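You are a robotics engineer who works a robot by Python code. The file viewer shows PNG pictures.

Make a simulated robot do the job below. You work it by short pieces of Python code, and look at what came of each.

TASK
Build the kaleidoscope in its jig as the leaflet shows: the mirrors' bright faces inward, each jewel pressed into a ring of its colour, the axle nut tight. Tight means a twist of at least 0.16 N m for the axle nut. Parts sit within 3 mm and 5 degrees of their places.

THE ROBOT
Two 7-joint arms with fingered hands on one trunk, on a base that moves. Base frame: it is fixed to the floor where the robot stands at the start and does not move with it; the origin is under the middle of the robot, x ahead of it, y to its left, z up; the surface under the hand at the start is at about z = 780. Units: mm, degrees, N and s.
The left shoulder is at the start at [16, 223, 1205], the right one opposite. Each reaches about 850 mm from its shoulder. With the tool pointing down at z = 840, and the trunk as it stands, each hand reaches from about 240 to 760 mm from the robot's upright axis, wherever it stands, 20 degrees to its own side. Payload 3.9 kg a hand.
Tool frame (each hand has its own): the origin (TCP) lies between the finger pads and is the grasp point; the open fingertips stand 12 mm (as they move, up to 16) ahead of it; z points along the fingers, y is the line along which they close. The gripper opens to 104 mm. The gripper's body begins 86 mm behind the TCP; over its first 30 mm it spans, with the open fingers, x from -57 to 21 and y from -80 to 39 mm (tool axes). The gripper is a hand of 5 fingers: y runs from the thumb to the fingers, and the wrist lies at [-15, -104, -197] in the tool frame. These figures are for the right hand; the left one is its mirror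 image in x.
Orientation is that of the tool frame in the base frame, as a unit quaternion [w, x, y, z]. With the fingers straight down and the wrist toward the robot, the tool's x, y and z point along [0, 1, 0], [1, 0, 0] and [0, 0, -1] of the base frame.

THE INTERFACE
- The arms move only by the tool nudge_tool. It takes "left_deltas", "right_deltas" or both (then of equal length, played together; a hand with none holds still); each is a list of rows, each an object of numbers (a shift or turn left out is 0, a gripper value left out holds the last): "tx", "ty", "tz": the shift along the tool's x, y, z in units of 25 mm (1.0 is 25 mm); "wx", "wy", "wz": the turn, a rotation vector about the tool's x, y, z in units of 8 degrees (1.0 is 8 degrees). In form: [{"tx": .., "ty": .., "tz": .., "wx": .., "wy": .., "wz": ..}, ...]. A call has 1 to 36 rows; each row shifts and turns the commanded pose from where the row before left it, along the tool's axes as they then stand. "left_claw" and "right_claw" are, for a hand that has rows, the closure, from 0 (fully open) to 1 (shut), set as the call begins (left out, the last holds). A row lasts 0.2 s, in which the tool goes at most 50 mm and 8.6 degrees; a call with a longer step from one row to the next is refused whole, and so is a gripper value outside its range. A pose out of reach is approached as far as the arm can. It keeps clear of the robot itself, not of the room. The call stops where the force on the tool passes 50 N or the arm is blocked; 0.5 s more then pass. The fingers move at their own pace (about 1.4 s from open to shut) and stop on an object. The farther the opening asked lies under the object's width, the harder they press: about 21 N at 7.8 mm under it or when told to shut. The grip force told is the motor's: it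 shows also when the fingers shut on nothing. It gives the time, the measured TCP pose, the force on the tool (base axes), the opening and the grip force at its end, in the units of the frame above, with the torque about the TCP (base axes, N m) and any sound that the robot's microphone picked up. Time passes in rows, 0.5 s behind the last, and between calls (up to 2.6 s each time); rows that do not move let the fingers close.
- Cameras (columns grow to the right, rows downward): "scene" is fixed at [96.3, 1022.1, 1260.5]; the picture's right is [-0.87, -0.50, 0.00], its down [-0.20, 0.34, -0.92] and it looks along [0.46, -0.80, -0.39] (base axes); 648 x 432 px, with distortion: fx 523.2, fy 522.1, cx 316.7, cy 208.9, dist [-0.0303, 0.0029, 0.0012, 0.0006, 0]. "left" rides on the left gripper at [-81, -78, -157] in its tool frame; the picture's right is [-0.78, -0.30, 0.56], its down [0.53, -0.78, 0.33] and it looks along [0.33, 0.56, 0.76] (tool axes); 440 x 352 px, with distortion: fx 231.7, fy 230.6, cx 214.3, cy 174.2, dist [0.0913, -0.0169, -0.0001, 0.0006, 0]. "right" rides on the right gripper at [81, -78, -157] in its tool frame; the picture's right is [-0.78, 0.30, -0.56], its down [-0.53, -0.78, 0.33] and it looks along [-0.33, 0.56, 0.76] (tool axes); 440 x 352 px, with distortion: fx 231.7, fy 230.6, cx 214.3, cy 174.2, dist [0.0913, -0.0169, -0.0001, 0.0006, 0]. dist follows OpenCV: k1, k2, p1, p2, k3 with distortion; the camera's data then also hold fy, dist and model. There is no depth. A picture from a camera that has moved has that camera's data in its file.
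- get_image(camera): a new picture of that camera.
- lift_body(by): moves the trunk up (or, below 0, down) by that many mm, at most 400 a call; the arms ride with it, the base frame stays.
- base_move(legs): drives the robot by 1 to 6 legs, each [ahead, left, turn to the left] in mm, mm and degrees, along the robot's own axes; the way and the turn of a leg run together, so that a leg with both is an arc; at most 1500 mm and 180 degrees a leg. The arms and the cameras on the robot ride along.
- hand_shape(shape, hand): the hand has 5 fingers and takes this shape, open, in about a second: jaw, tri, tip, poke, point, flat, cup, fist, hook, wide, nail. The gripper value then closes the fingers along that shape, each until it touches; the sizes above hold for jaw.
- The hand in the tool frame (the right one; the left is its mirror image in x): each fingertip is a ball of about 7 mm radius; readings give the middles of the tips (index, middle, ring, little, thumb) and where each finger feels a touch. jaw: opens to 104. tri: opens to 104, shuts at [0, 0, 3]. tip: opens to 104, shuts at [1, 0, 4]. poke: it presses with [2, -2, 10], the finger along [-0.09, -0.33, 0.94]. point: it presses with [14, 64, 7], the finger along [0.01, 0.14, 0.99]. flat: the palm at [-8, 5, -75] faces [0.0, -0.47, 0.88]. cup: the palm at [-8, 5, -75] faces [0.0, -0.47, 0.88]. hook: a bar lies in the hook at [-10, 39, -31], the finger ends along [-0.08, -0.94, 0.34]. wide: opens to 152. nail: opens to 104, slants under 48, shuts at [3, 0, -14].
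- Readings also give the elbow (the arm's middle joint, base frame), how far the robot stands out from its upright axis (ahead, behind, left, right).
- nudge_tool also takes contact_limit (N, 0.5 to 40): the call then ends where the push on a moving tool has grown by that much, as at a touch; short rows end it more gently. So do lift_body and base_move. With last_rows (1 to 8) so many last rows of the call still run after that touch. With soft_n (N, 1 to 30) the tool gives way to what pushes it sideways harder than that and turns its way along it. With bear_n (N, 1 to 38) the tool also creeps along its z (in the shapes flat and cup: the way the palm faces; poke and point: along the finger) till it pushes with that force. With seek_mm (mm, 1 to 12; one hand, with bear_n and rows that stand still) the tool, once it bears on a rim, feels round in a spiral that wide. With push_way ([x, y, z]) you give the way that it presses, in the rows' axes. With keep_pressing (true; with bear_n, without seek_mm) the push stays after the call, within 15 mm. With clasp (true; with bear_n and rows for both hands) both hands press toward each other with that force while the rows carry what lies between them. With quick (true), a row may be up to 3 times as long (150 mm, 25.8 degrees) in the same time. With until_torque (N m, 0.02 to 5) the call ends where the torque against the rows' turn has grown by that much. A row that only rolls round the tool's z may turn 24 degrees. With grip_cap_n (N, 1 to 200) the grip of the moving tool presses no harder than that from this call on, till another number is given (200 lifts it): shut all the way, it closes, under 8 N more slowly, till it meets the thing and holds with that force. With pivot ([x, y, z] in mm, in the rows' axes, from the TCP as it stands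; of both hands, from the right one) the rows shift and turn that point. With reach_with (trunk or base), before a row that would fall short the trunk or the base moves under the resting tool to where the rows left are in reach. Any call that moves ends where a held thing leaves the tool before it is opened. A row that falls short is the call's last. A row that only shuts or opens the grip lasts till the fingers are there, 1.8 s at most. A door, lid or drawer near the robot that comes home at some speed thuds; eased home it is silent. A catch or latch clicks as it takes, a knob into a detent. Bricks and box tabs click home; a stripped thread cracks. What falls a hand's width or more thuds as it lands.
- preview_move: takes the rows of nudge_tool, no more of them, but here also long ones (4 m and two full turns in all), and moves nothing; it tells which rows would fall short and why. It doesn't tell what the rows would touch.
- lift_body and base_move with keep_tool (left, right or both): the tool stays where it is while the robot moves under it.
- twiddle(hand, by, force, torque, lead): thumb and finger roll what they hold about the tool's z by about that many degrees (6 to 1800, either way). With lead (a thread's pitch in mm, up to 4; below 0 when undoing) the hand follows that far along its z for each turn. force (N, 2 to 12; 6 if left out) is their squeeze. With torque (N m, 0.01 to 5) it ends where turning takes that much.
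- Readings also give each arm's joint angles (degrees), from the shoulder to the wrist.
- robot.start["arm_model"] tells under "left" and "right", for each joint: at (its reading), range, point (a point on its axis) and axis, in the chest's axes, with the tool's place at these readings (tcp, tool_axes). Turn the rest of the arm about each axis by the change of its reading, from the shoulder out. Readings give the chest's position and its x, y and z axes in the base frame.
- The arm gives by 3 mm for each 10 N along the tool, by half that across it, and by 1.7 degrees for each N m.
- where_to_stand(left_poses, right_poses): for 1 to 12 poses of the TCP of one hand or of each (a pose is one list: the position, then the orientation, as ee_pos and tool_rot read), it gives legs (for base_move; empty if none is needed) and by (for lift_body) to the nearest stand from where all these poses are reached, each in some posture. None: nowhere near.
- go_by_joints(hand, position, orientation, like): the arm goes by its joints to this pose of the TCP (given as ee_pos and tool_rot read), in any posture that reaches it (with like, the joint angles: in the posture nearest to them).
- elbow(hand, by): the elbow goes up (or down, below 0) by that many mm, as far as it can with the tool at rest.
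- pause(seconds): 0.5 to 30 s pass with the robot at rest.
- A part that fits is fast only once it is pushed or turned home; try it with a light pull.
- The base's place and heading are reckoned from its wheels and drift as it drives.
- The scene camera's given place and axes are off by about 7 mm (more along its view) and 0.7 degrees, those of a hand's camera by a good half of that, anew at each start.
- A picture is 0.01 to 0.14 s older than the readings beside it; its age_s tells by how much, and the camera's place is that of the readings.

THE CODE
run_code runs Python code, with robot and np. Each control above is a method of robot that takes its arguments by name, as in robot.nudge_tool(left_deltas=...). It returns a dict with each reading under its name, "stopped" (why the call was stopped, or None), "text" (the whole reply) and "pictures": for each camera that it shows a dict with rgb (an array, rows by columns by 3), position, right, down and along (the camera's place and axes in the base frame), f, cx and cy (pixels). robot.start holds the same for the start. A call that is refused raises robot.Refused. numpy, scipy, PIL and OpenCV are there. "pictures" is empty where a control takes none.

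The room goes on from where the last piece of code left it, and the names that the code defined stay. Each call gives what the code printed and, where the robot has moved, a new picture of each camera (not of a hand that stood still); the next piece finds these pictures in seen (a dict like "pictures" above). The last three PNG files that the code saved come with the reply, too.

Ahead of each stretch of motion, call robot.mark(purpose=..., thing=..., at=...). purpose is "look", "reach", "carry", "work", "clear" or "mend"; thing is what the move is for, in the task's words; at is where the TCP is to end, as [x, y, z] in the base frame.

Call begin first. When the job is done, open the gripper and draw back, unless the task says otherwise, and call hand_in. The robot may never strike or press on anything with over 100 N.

Request:
begin()

```text
The code runs in /workdir/runs/start0.
t: 0.0
left_ee_pos: [578.4, 178.7, 1152.4]
left_tool_rot: [-0.001, 0.707, 0.707, 0.0]
left_wrist_force: [0.3, -0.5, 0.0]
left_moment: [0.0, 0.0, -0.02]
left_opening: 103.8
left_gripper_force: 0.2
left_shape: jaw
left_fingertips: [[-6.5, 57.8, 3.2], [11.5, 58.9, 3.9], [28.3, 59.6, -0.1], [42.9, 56.9, -19.6], [0.5, -59.2, 1.9]]
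left_joint angles: [80.2, 28.4, -44.3, 88.7, 47.6, -102.6, 38.2]
left_elbow: [307.3, 364.5, 1161.5]
right_ee_pos: [545.9, -261.0, 1117.4]
right_tool_rot: [-0.001, 0.708, 0.707, 0.0]
right_wrist_force: [0.1, 0.2, -0.4]
right_moment: [0.02, -0.03, -0.01]
right_opening: 103.6
right_gripper_force: 0.1
right_shape: jaw
right_fingertips: [[6.0, 58.3, 4.1], [-10.8, 58.6, 3.7], [-27.7, 58.7, 0.1], [-43.1, 57.5, -18.7], [0.2, -58.8, 2.1]]
right_joint angles: [59.6, 21.3, -10.8, 99.0, 26.3, -115.2, 14.7]
right_elbow: [285.0, -336.7, 1062.8]
trunk travel left (down, up): [-319.0, 72.0]
robot x, y, heading: [1.5, 0.8, -0.2]
stands out: [654.0, 355.0, 447.0, 406.0]
chest position: [-20.8, -0.2, 1204.9]
chest axes: [[0.9997, 0.0, -0.0224], [0.0, 1.0, 0.0001], [0.0224, -0.0001, 0.9997]]
at 0 s; pictures: scene, right, left
```

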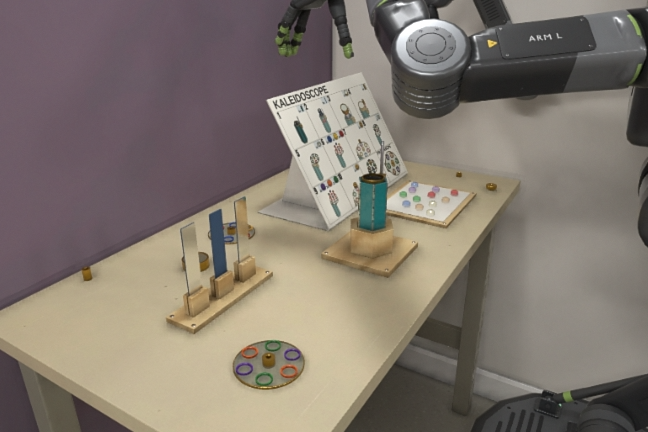

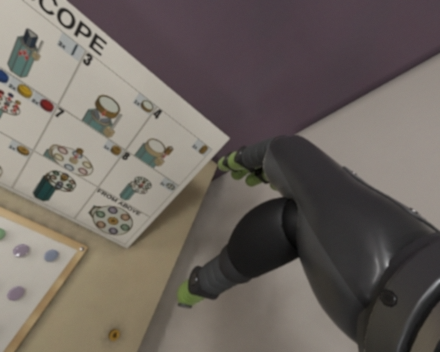

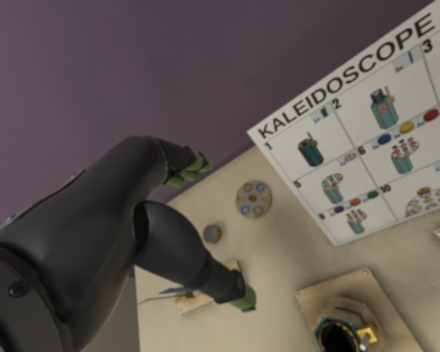

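```python
import numpy as np, cv2, json
from PIL import Image
st=robot.start
print(st.keys())
print({k:(v if k!='rgb' else v.shape) for k,v in st['pictures']['scene'].items()})
print({k:(v if k!='rgb' else v.shape) for k,v in st['pictures']['left'].items()})
print(json.dumps(st['arm_model']))
def save(name,img,box=None,s=3):
    if box is not None:
        x0,y0,x1,y1=box; img=img[y0:y1,x0:x1]
    img=cv2.resize(img,None,fx=s,fy=s,interpolation=cv2.INTER_CUBIC)
    Image.fromarray(img).save(name)
P=st['pictures']
save('a.png',P['scene']['rgb'],(250,60,520,290),5)
save('b.png',P['left']['rgb'],(150,0,440,352),4)
save('c.png',P['right']['rgb'],(0,0,260,352),4)
```

```text
dict_keys(['stopped', 'text', 't', 'left_ee_pos', 'left_tool_rot', 'left_wrist_force', 'left_moment', 'left_opening', 'left_gripper_force', 'left_shape', 'left_fingertips', 'left_joint angles', 'left_elbow', 'right_ee_pos', 'right_tool_rot', 'right_wrist_force', 'right_moment', 'right_opening', 'right_gripper_force', 'right_shape', 'right_fingertips', 'right_joint angles', 'right_elbow', 'trunk travel left (down, up)', 'robot x, y, heading', 'stands out', 'chest position', 'chest axes', 'pictures', 'arm_model'])
{'position': array([  96.3, 1022.1, 1260.5]), 'right': array([-0.866, -0.5  ,  0.   ]), 'down': array([-0.1971,  0.3414, -0.919 ]), 'along': array([ 0.4595, -0.7959, -0.3942]), 'f': 523.2, 'cx': 316.7, 'cy': 208.9, 'fy': 522.1, 'dist': array([-0.0303,  0.0029,  0.0012,  0.0006,  0.    ]), 'model': 'radial', 'age_s': 0.022, 'rgb': (432, 648, 3)}
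{'position': array([ 498.1,   98.4, 1308.4]), 'right': array([-0.2966, -0.7762, -0.5564]), 'down': array([-0.7774,  0.5347, -0.3313]), 'along': array([ 0.5547,  0.3342, -0.7621]), 'f': 231.7, 'cx': 214.3, 'cy': 174.2, 'fy': 230.6, 'dist': array([ 0.0913, -0.0169, -0.0001,  0.0006,  0.    ]), 'model': 'radial', 'age_s': 0.031, 'rgb': (352, 440, 3)}
{"left": {"at": [80.24, 28.39, -44.27, 88.74, 47.56, -102.61, 38.21], "range": [[-66.0, 170.0], [-23.0, 147.0], [-147.0, 147.0], [2.0, 144.0], [-164.0, 164.0], [-115.0, 115.0], [-172.0, 172.0]], "point": [[37.5, 153.7, 0.6], [37.5, 223.2, 0.6], [122.7, 269.9, -13.9], [330.6, 366.6, -34.7], [392.8, 318.0, 24.7], [488.7, 193.9, 157.7], [522.8, 193.9, 114.6]], "axis": [[0.0, -1.0, 0.0001], [0.1675, 0.0001, 0.9859], [-0.8673, -0.4754, 0.1474], [0.2187, -0.63, -0.7452], [-0.4661, 0.6034, -0.647], [-0.4851, -0.7859, -0.3835], [-0.6203, 0.0001, 0.7844]], "slides": [false, false, false, false, false, false, false], "tcp": [597.7, 178.9, -37.1], "tool_axes": [[0.0, 1.0, -0.0002], [0.9997, 0.0001, 0.0233], [0.0233, -0.0002, -0.9997]]}, "right": {"at": [59.57, 21.29, -10.84, 99.02, 26.28, -115.23, 14.74], "range": [[-66.0, 170.0], [-23.0, 147.0], [-147.0, 147.0], [2.0, 144.0], [-164.0, 164.0], [-115.0, 115.0], [-172.0, 172.0]], "point": [[37.5, -153.4, 0.6], [37.5, -222.9, 0.6], [116.5, -258.6, -45.6], [312.1, -338.4, -137.2], [370.5, -322.7, -59.0], [457.3, -275.4, 121.3], [491.4, -275.4, 78.2]], "axis": [[0.0, -1.0, 0.0001], [-0.5047, -0.0001, -0.8633], [0.8044, -0.3631, -0.4703], [-0.2128, -0.9151, 0.3425], [0.4218, 0.2301, 0.877], [0.1994, -0.9671, 0.1579], [0.6204, -0.0001, -0.7843]], "slides": [false, false, false, false, false, false, false], "tcp": [566.3, -260.4, -73.4], "tool_axes": [[0.0001, 1.0, -0.0001], [0.9997, -0.0001, 0.0235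], [0.0235, -0.0001, -0.9997]]}}
at 0 s; pictures: a.png, b.png, c.png
```

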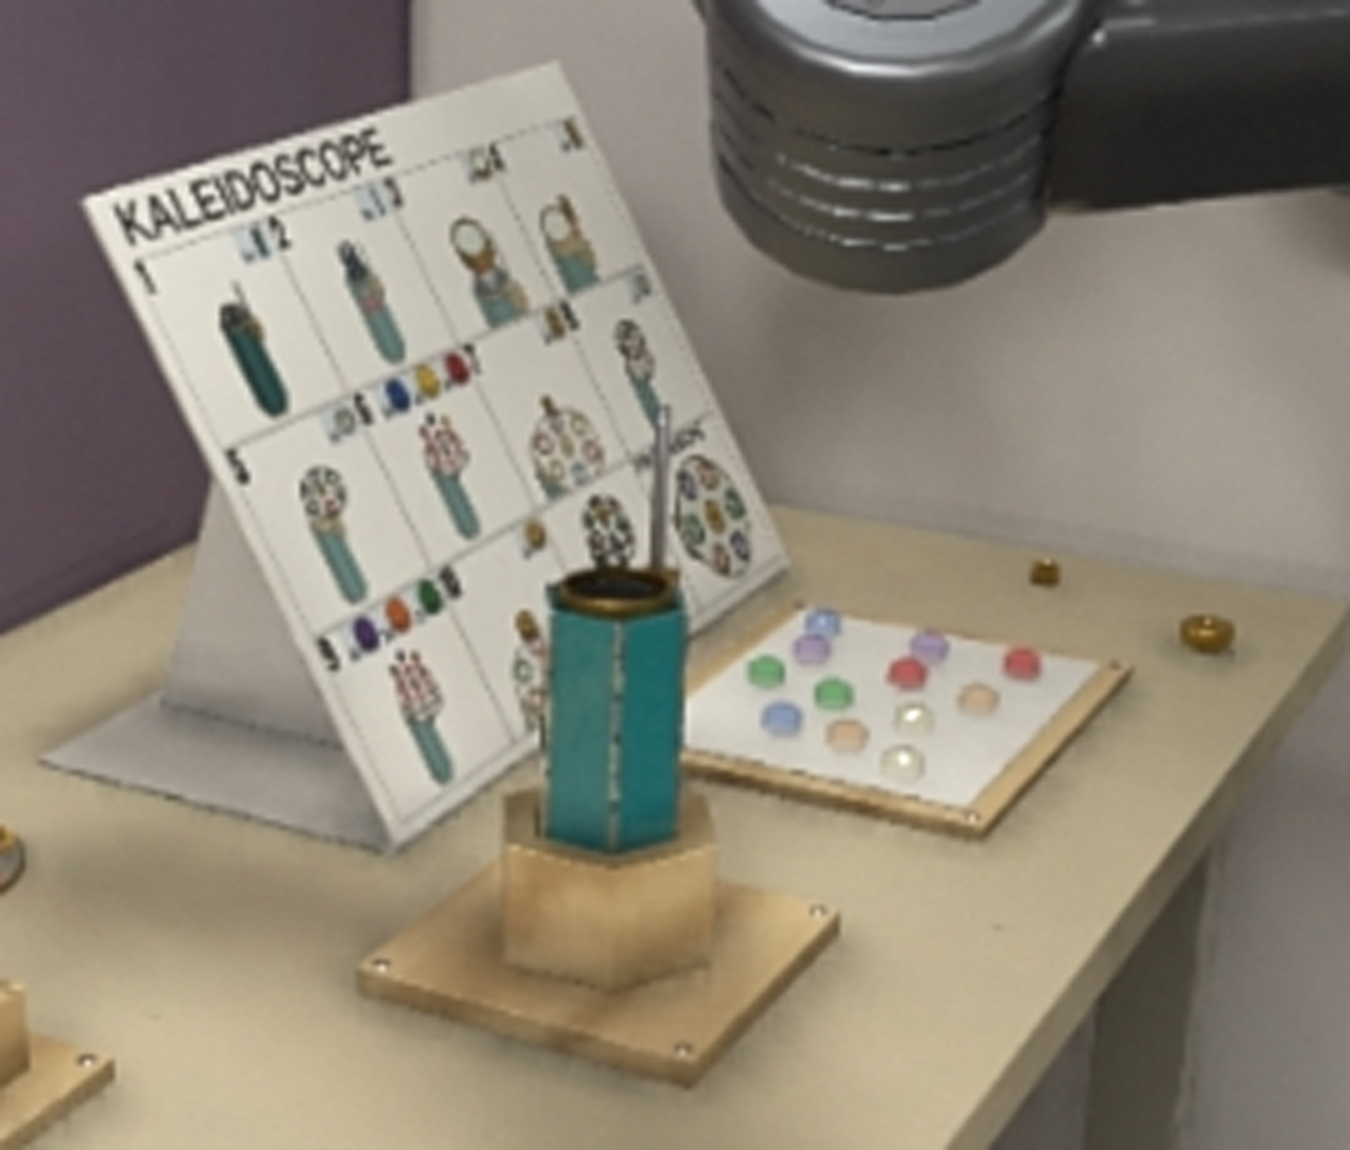

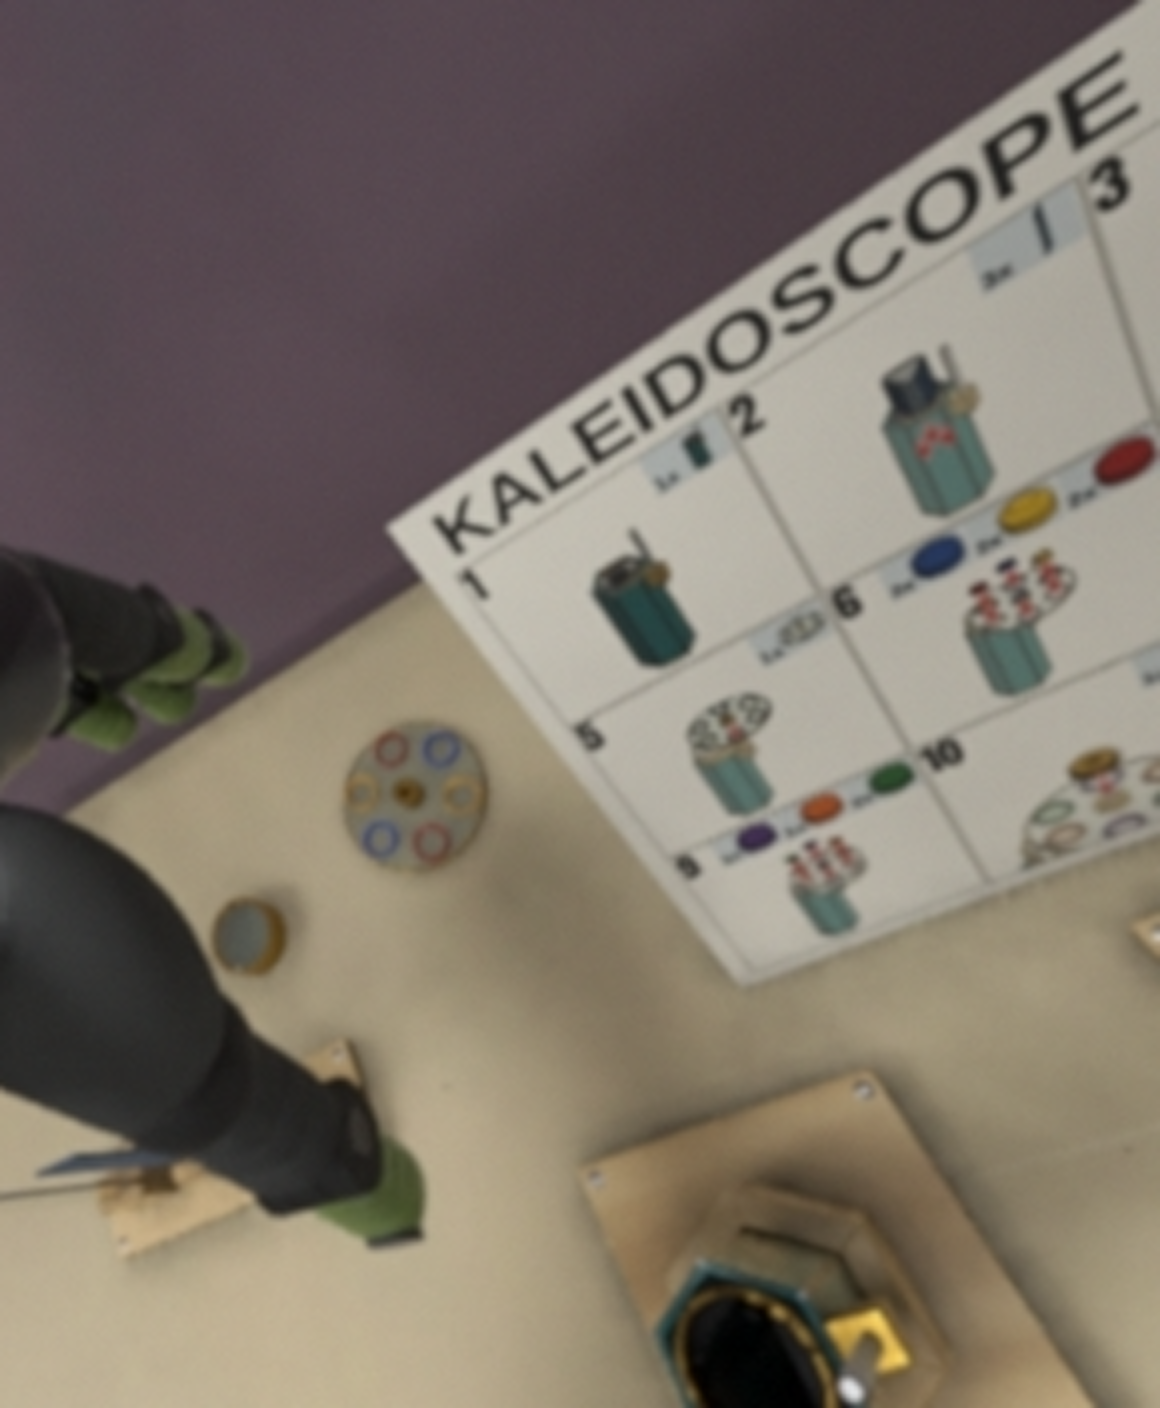

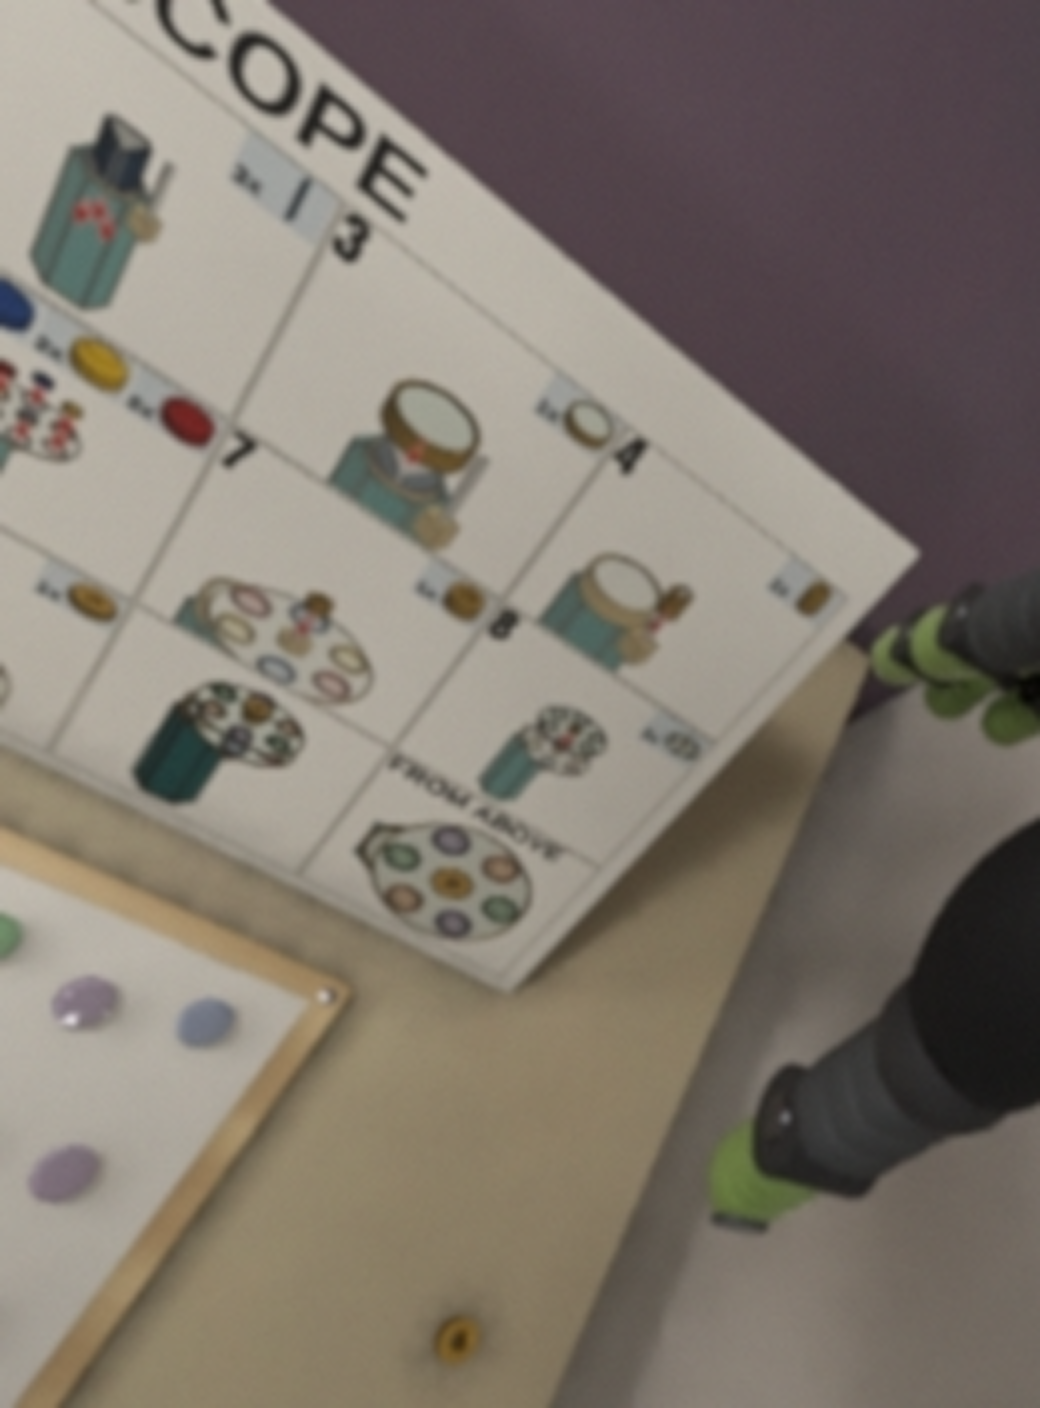

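```python
def grab(cam,n=6):
    ims=[]
    for i in range(n):
        r=robot.get_image(camera=cam)
        p=r['pictures'][cam]
        ims.append(p['rgb'].astype(np.float32))
    p=dict(p); p['rgb']=np.clip(np.mean(ims,0)+.5,0,255).astype(np.uint8); p['f32']=np.mean(ims,0)
    return p
def K(p): return np.array([[p['f'],0,p['cx']],[0,p['fy'],p['cy']],[0,0,1.]])
def Rc(p):
    R=np.array([p['right'],p['down'],p['along']],float).T
    u,s,vt=np.linalg.svd(R); return u@vt
def ray(p,uv):
    n=cv2.undistortPointsIter(np.array(uv,float).reshape(-1,1,2),K(p),np.array(p['dist'],float),None,None,(cv2.TERM_CRITERIA_COUNT|cv2.TERM_CRITERIA_EPS,50,1e-9)).reshape(-1,2)
    d=np.c_[n,np.ones(len(n))]@Rc(p).T
    d/=np.linalg.norm(d,axis=1,keepdims=True)
    return d if np.ndim(uv)>1 else d[0]
def onz(p,uv,z):
    d=ray(p,uv); o=np.array(p['position'],float)
    t=(z-o[2])/d[...,2]
    return o+d*(t[...,None] if np.ndim(t) else t)
def proj(p,X):
    X=np.array(X,float); one=X.ndim==1
    Xc=(X.reshape(-1,3)-np.array(p['position']))@Rc(p)
    x=Xc[:,0]/Xc[:,2]; y=Xc[:,1]/Xc[:,2]
    k1,k2,p1,p2,k3=p['dist']; r2=x*x+y*y
    f=1+k1*r2+k2*r2*r2+k3*r2**3
    xd=x*f+2*p1*x*y+p2*(r2+2*x*x); yd=y*f+p1*(r2+2*y*y)+2*p2*x*y
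    uv=np.c_[p['f']*xd+p['cx'],p['fy']*yd+p['cy']]
    return uv[0] if one else uv
def tri(obs):
    A=np.zeros((3,3));b=np.zeros(3)
    for p,uv in obs:
        d=ray(p,uv);M=np.eye(3)-np.outer(d,d);A+=M;b+=M@np.array(p['position'])
    X=np.linalg.solve(A,b)
    return X,[np.round(proj(p,X)-np.array(uv),1) for p,uv in obs]
from PIL import ImageDraw
def crop(p,box,s=6,grid=10,name=None,pts=None,gain=1.0,gamma=1.0):
    x0,y0,x1,y1=box
    img=p['f32'] if 'f32' in p else p['rgb'].astype(np.float32)
    im=img[y0:y1,x0:x1]
    im=cv2.resize(im,None,fx=s,fy=s,interpolation=cv2.INTER_CUBIC)
    im=np.clip(255*(np.clip(im*gain,0,255)/255)**gamma,0,255).astype(np.uint8)
    I=Image.fromarray(im);D=ImageDraw.Draw(I)
    if grid:
        for x in range((x0+grid-1)//grid*grid,x1,grid):
            X=(x-x0+.5)*s; D.line([(X,0),(X,8)],fill=(255,255,0)); D.text((X+2,8),str(x),fill=(255,255,0))
            for y in range((y0+grid-1)//grid*grid,y1,grid):
                Y=(y-y0+.5)*s; D.rectangle([X-1,Y-1,X,Y],fill=(255,0,255))
        for y in range((y0+grid-1)//grid*grid,y1,grid):
            Y=(y-y0+.5)*s; D.line([(0,Y),(8,Y)],fill=(255,255,0)); D.text((10,Y-5),str(y),fill=(255,255,0))
    if pts is not None:
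        for u,v in np.array(pts).reshape(-1,2):
            X=(u-x0+.5)*s;Y=(v-y0+.5)*s; D.ellipse([X-1.5,Y-1.5,X+1.5,Y+1.5],fill=(255,0,0))
    if name: I.save(name)
    return I
S0=grab('scene',10);L0=grab('left',10);R0=grab('right',10)
crop(S0,(140,180,330,400),6,name='a.png')
crop(S0,(310,130,520,290),6,name='b.png')
crop(S0,(60,230,130,300),8,name='c.png')
print(robot.get_image(camera='scene')['text'])
```

```text
taken
at 0 s; pictures: a.png, b.png, c.png
```

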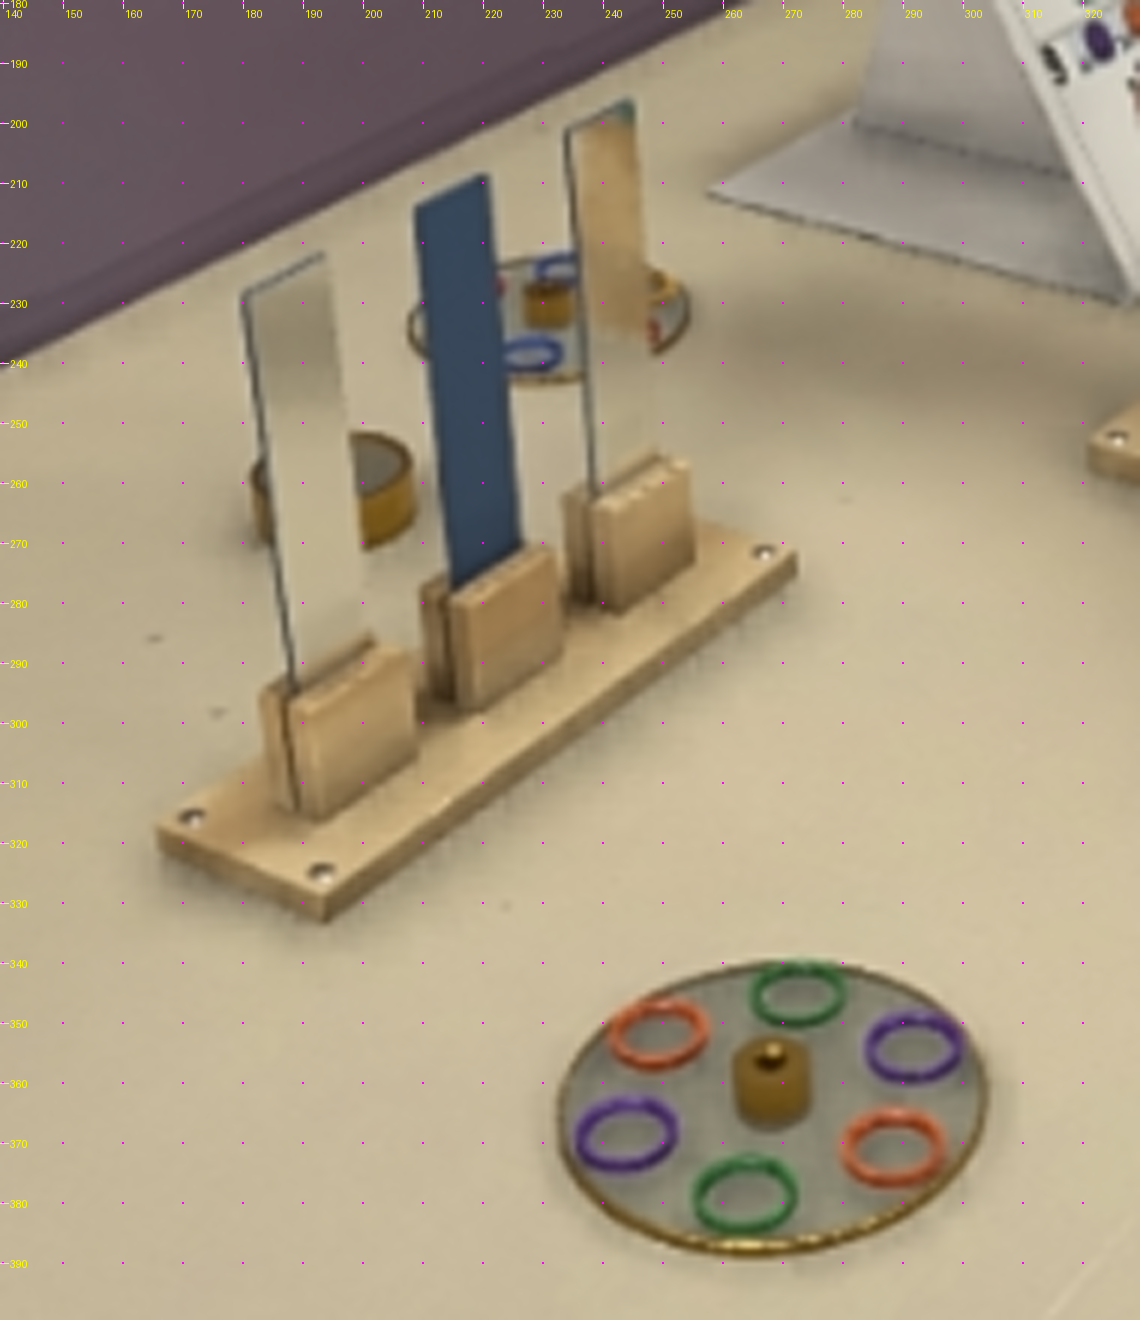

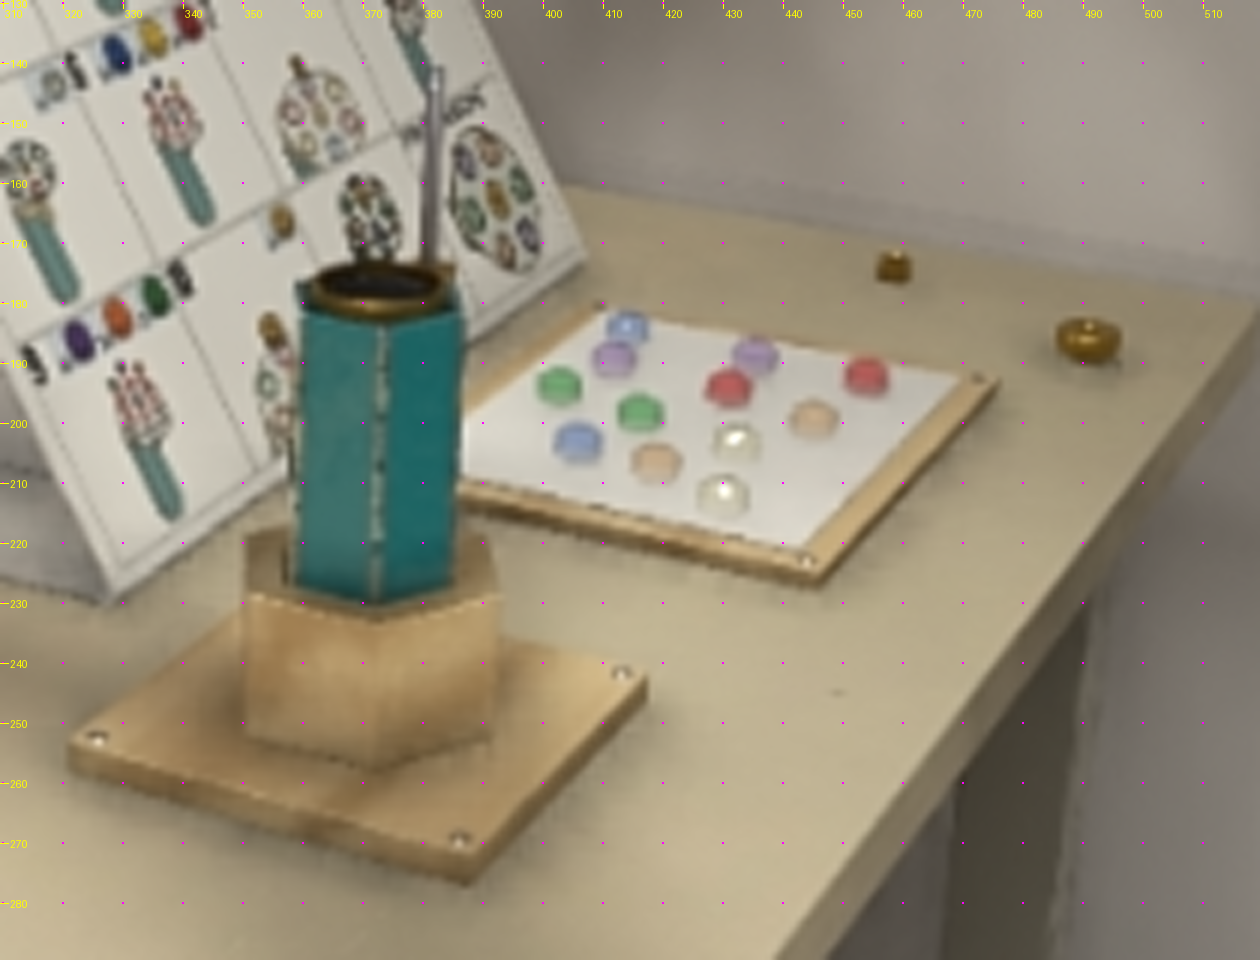

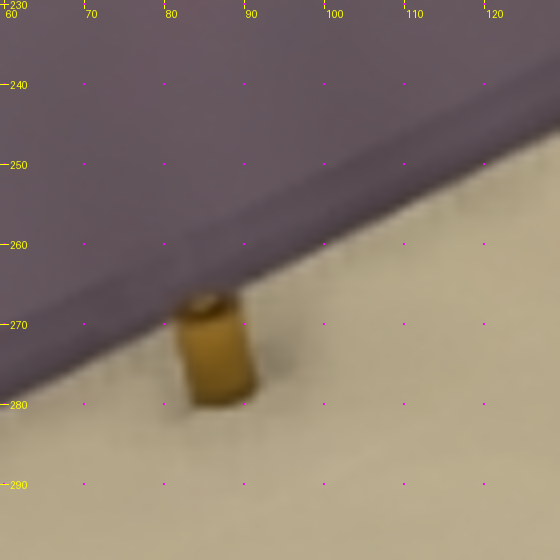

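```python
def pr(n,X): print(n,np.round(X,1))
# leaflet corners
TL,e=tri([(S0,(266.3,99.0)),(L0,(246.4,131.2))]);print('TL',TL,e)
BL,e=tri([(S0,(327.6,230.2)),(L0,(335.7,246.0))]);print('BL',BL,e)
TR,e=tri([(S0,(360.6,72.0)),(R0,(229.3,137.6))]);print('TR',TR,e)
BR,e=tri([(S0,(407.5,173.0)),(R0,(126.7,247.7))]);print('BR',BR,e)
def rect(p,o,ex,ey,W,H,s):
    xs=(np.arange(int(W*s))+.5)/s; ys=(np.arange(int(H*s))+.5)/s
    X=o+xs[None,:,None]*ex+ys[:,None,None]*ey
    uv=proj(p,X.reshape(-1,3)).reshape(len(ys),len(xs),2).astype(np.float32)
    img=p['f32'] if 'f32' in p else p['rgb'].astype(np.float32)
    return np.clip(cv2.remap(img,uv[...,0],uv[...,1],cv2.INTER_CUBIC),0,255).astype(np.uint8)
ex=(TR-TL);W=np.linalg.norm(ex);ex/=W;ey=BL-TL;H=np.linalg.norm(ey);ey/=H
print(W,H)
Image.fromarray(rect(L0,TL,ex,ey,W,H,4)).save('a.png')
Image.fromarray(rect(R0,TL,ex,ey,W,H,4)).save('b.png')
for n,uv,z in [('wheel2',(268,363.5),782),('wheel1',(231,233),782),('cap',(195,265),780),('spacerL',(87,278),780),('spacerS',(458.5,175.5),780),('nut',(490.5,187.5),780),('rack a',(193.5,333),780),('rack b',(165.5,321),780),('rack c',(272,275),780),('jig a',(387.5,276.5),780),('jig b',(320.7,257.5),780),('jig c',(417,246),780),('tray a',(446,227),780),('tray b',(475.5,194.5),780)]:
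    pr(n,onz(S0,uv,z))
print('axle tip',tri([(S0,(381.7,141.5)),(L0,(362.5,346.7))]))
print('jig screw',tri([(S0,(325.3,252.2)),(L0,(298.5,293.7))]))
print('tray screw',tri([(S0,(409,180)),(R0,(81,248.5))]))
print('spacer',tri([(S0,(458.2,172.5)),(R0,(114,334.5))]))
print('rack screw',tri([(S0,(267,271.5)),(L0,(233.7,262.5))]))
print('hub',tri([(S0,(230.7,226.5)),(L0,(251,197.5))]))
```

```text
TL [ 722.74758221  142.37172981 1044.86230936] [array([0.5, 0.4]), array([-0.7, -0.5])]
BL [575.85107407 144.99048655 782.65215662] [array([0.1, 0. ]), array([-0.1, -0.1])]
TR [ 710.97101922 -282.37640028 1044.71397556] [array([0.6, 0.6]), array([ 0.6, -1.4])]
BR [ 560.22296843 -277.44466524  785.99805688] [array([-0.4, -0.1]), array([-0.2,  0.6])]
424.91138305553005 300.56547737627307
wheel2 [442.1 557.2 782. ]
wheel1 [745.5 257.  782. ]
cap [720.1 395.9 780. ]
spacerL [855.7 529.4 780. ]
spacerS [ 436.  -344.8  780. ]
nut [ 337.9 -294.9  780. ]
rack a [579.9 554.8 780. ]
rack b [638.6 553.6 780. ]
rack c [574.9 354.  780. ]
jig a [392.8 255.  780. ]
jig b [531.5 253.  780. ]
jig c [388.4 114.9 780. ]
tray a [365.1  -1.7 780. ]
tray b [ 358.9 -225.7  780. ]
axle tip (array([458.48447868, 155.83544939, 996.08410023]), [array([ 0., -0.]), array([-0.1, -0.1])])
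jig screw (array([524.70589615, 249.37326936, 791.86365988]), [array([-0.5, -0.1]), array([0.5, 0.5])])
tray screw (array([ 529.1723261 , -207.98332728,  792.96669169]), [array([-0.1, -0. ]), array([-0.1,  0.2])])
spacer (array([ 434.75038668, -326.39730631,  794.39406226]), [array([-0.6,  0. ]), array([-0.2,  1.2])])
rack screw (array([610.61589465, 351.63199182, 785.44346526]), [array([-10.5,  -4.6]), array([6.9, 6.7])])
hub (array([748.20325332, 252.99250528, 794.67136155]), [array([0.1, 0.1]), array([-0.1, -0.1])])
at 0 s; pictures: a.png, b.png
```

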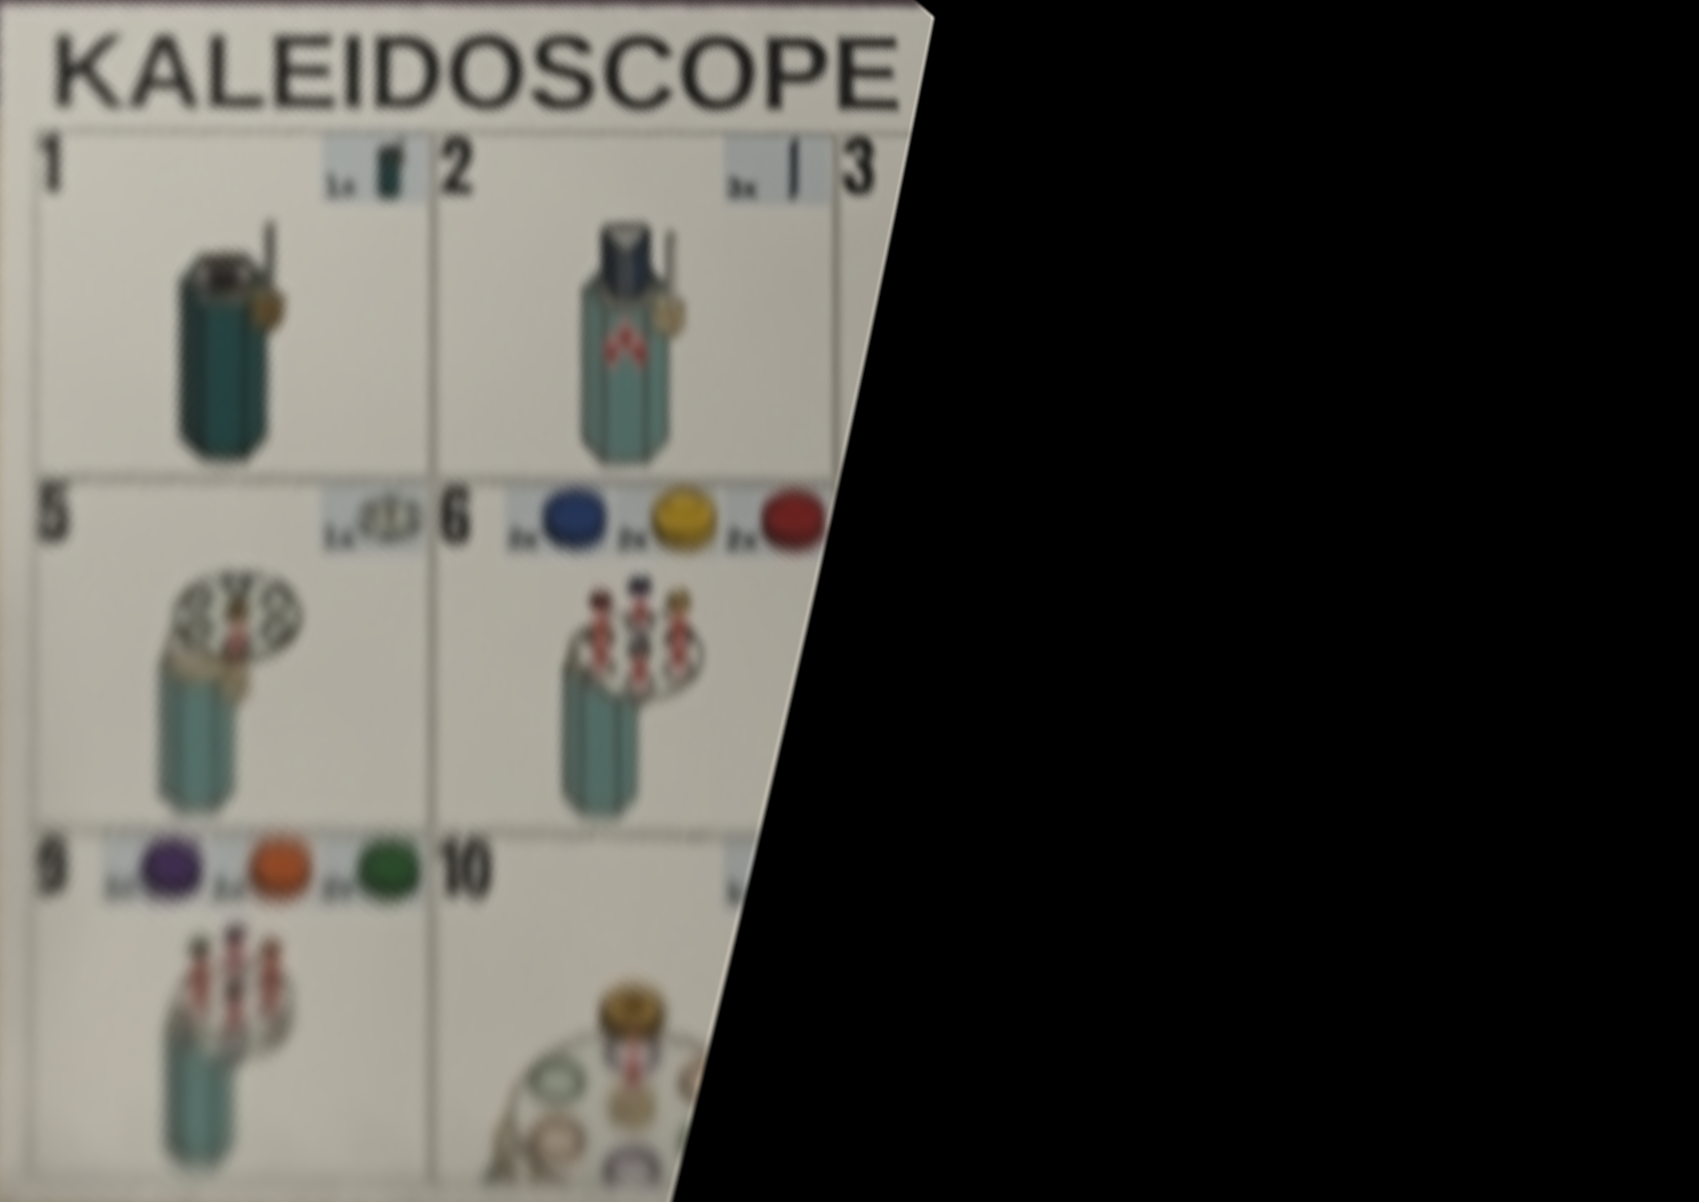

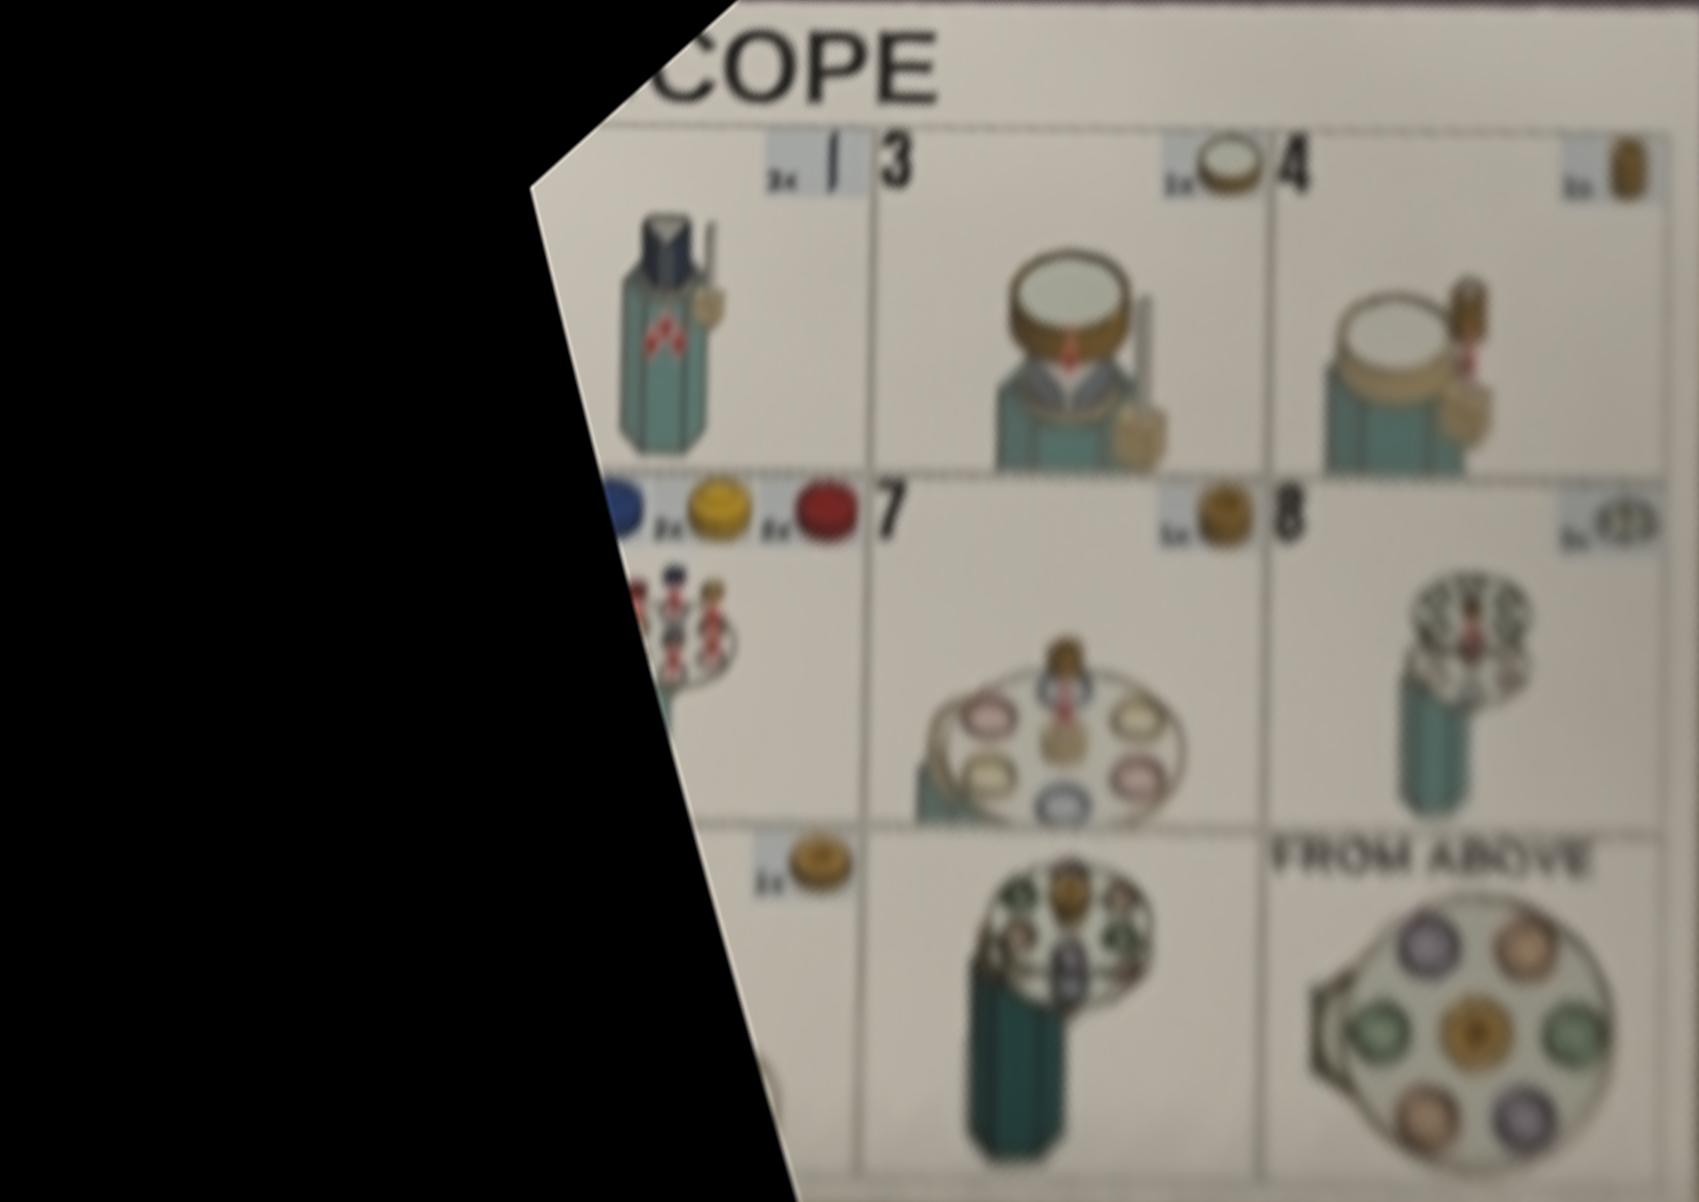

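```python
import time
print([a for a in dir(robot) if not a.startswith('_')])
for n,uv in [('front edge1',(519,181)),('front edge2',(438,289)),('front edge3',(338,431)),('back1',(60,279)),('back2',(265,180)),('left',(0,342)),('left2',(120,431)),('far',(405,161))]:
    pr(n,onz(S0,uv,780))
def onx(p,uv,x):
    d=ray(p,uv); o=np.array(p['position'],float); return o+d*(x-o[0])/d[0]
for n,uv in [('m1 tl',(179.7,228)),('m1 tr',(193,221.5)),('m1 b',(189,314)),('m2 tl',(208.5,214)),('m2 tr',(220.5,208.5)),('m3 tl',(234,201)),('m3 tr',(244.7,196))]:
    for x in (605,610): pr(n,onx(S0,uv,x))
from scipy.spatial.transform import Rotation as Rot, Slerp
RD=np.array([[0,1,0],[1,0,0],[0,0,-1.]]).T
def Rz(a): return Rot.from_euler('z',a,degrees=True).as_matrix()
def Rdown(yaw=0,pitch=0,roll=0):
    # pitch: about tool x ; roll: about tool y
    return Rz(yaw)@RD@Rot.from_euler('XY',[pitch,roll],degrees=True).as_matrix()
def q2R(q): return Rot.from_quat([q[1],q[2],q[3],q[0]]).as_matrix()
def R2q(R):
    q=Rot.from_matrix(R).as_quat(); return [float(q[3]),float(q[0]),float(q[1]),float(q[2])]
def pose(p,R): return [float(x) for x in p]+R2q(R)
for nm,ps in [('mirror',[pose((607,515,905),Rdown(0)),pose((607,395,905),Rdown(0)),pose((460,187,1070),Rdown(30)),pose((460,187,1070),Rdown(-30))]),
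  ('cap',[pose((720,396,795),Rdown(0))]),('spacer',[pose((856,529,795),Rdown(20))]),('wheel1',[pose((747,255,795),Rdown(0))]),
  ('all',[pose((720,396,795),Rdown(0)),pose((856,529,795),Rdown(20)),pose((747,255,795),Rdown(0)),pose((458,156,1010),Rdown(0)),pose((442,557,795),Rdown(30))])]:
    print(nm,robot.where_to_stand(left_poses=ps)['text'])
crop(L0,(100,200,440,352),4,name='a.png')
crop(S0,(400,300,648,432),4,name='b.png',gamma=0.7)
```

```text
['Refused', 'start']
front edge1 [ 283.  -383.5  780. ]
front edge2 [301.1 250.6 780. ]
front edge3 [304.  612.6 780. ]
back1 [894.8 556.3 780. ]
back2 [874.6 -49.2 780. ]
left [812.  716.7 780. ]
left2 [525.2 741.9 780. ]
far [ 610.2 -392.2  780. ]
m1 tl [605.  534.  940.3]
m1 tl [610.  529.2 937.1]
m1 tr [605.  506.3 939.6]
m1 tr [610.  501.2 936.4]
m1 b [605.  535.3 793.8]
m1 b [610.  530.5 789.2]
m2 tl [605.  471.9 938.5]
m2 tl [610.  466.5 935.4]
m2 tr [605.  443.6 937.2]
m2 tr [610.  437.9 934. ]
m3 tl [605.  409.5 937.9]
m3 tl [610.  403.5 934.7]
m3 tr [605.  381.1 936.8]
m3 tr [610.  374.8 933.6]
mirror legs: [[75.0, 75.0, 0.0]]
by: 0.0
cap legs: [[75.0, 0.0, 0.0]]
by: -200.0
spacer legs: [[300.0, 150.0, 0.0]]
by: 0.0
wheel1 legs: [[75.0, 0.0, 0.0]]
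by: -200.0
all legs: [[150.0, 75.0, 0.0], [0.0, 0.0, -15.0]]
by: -200.0
at 0 s; pictures: scene, a.png, b.png
```

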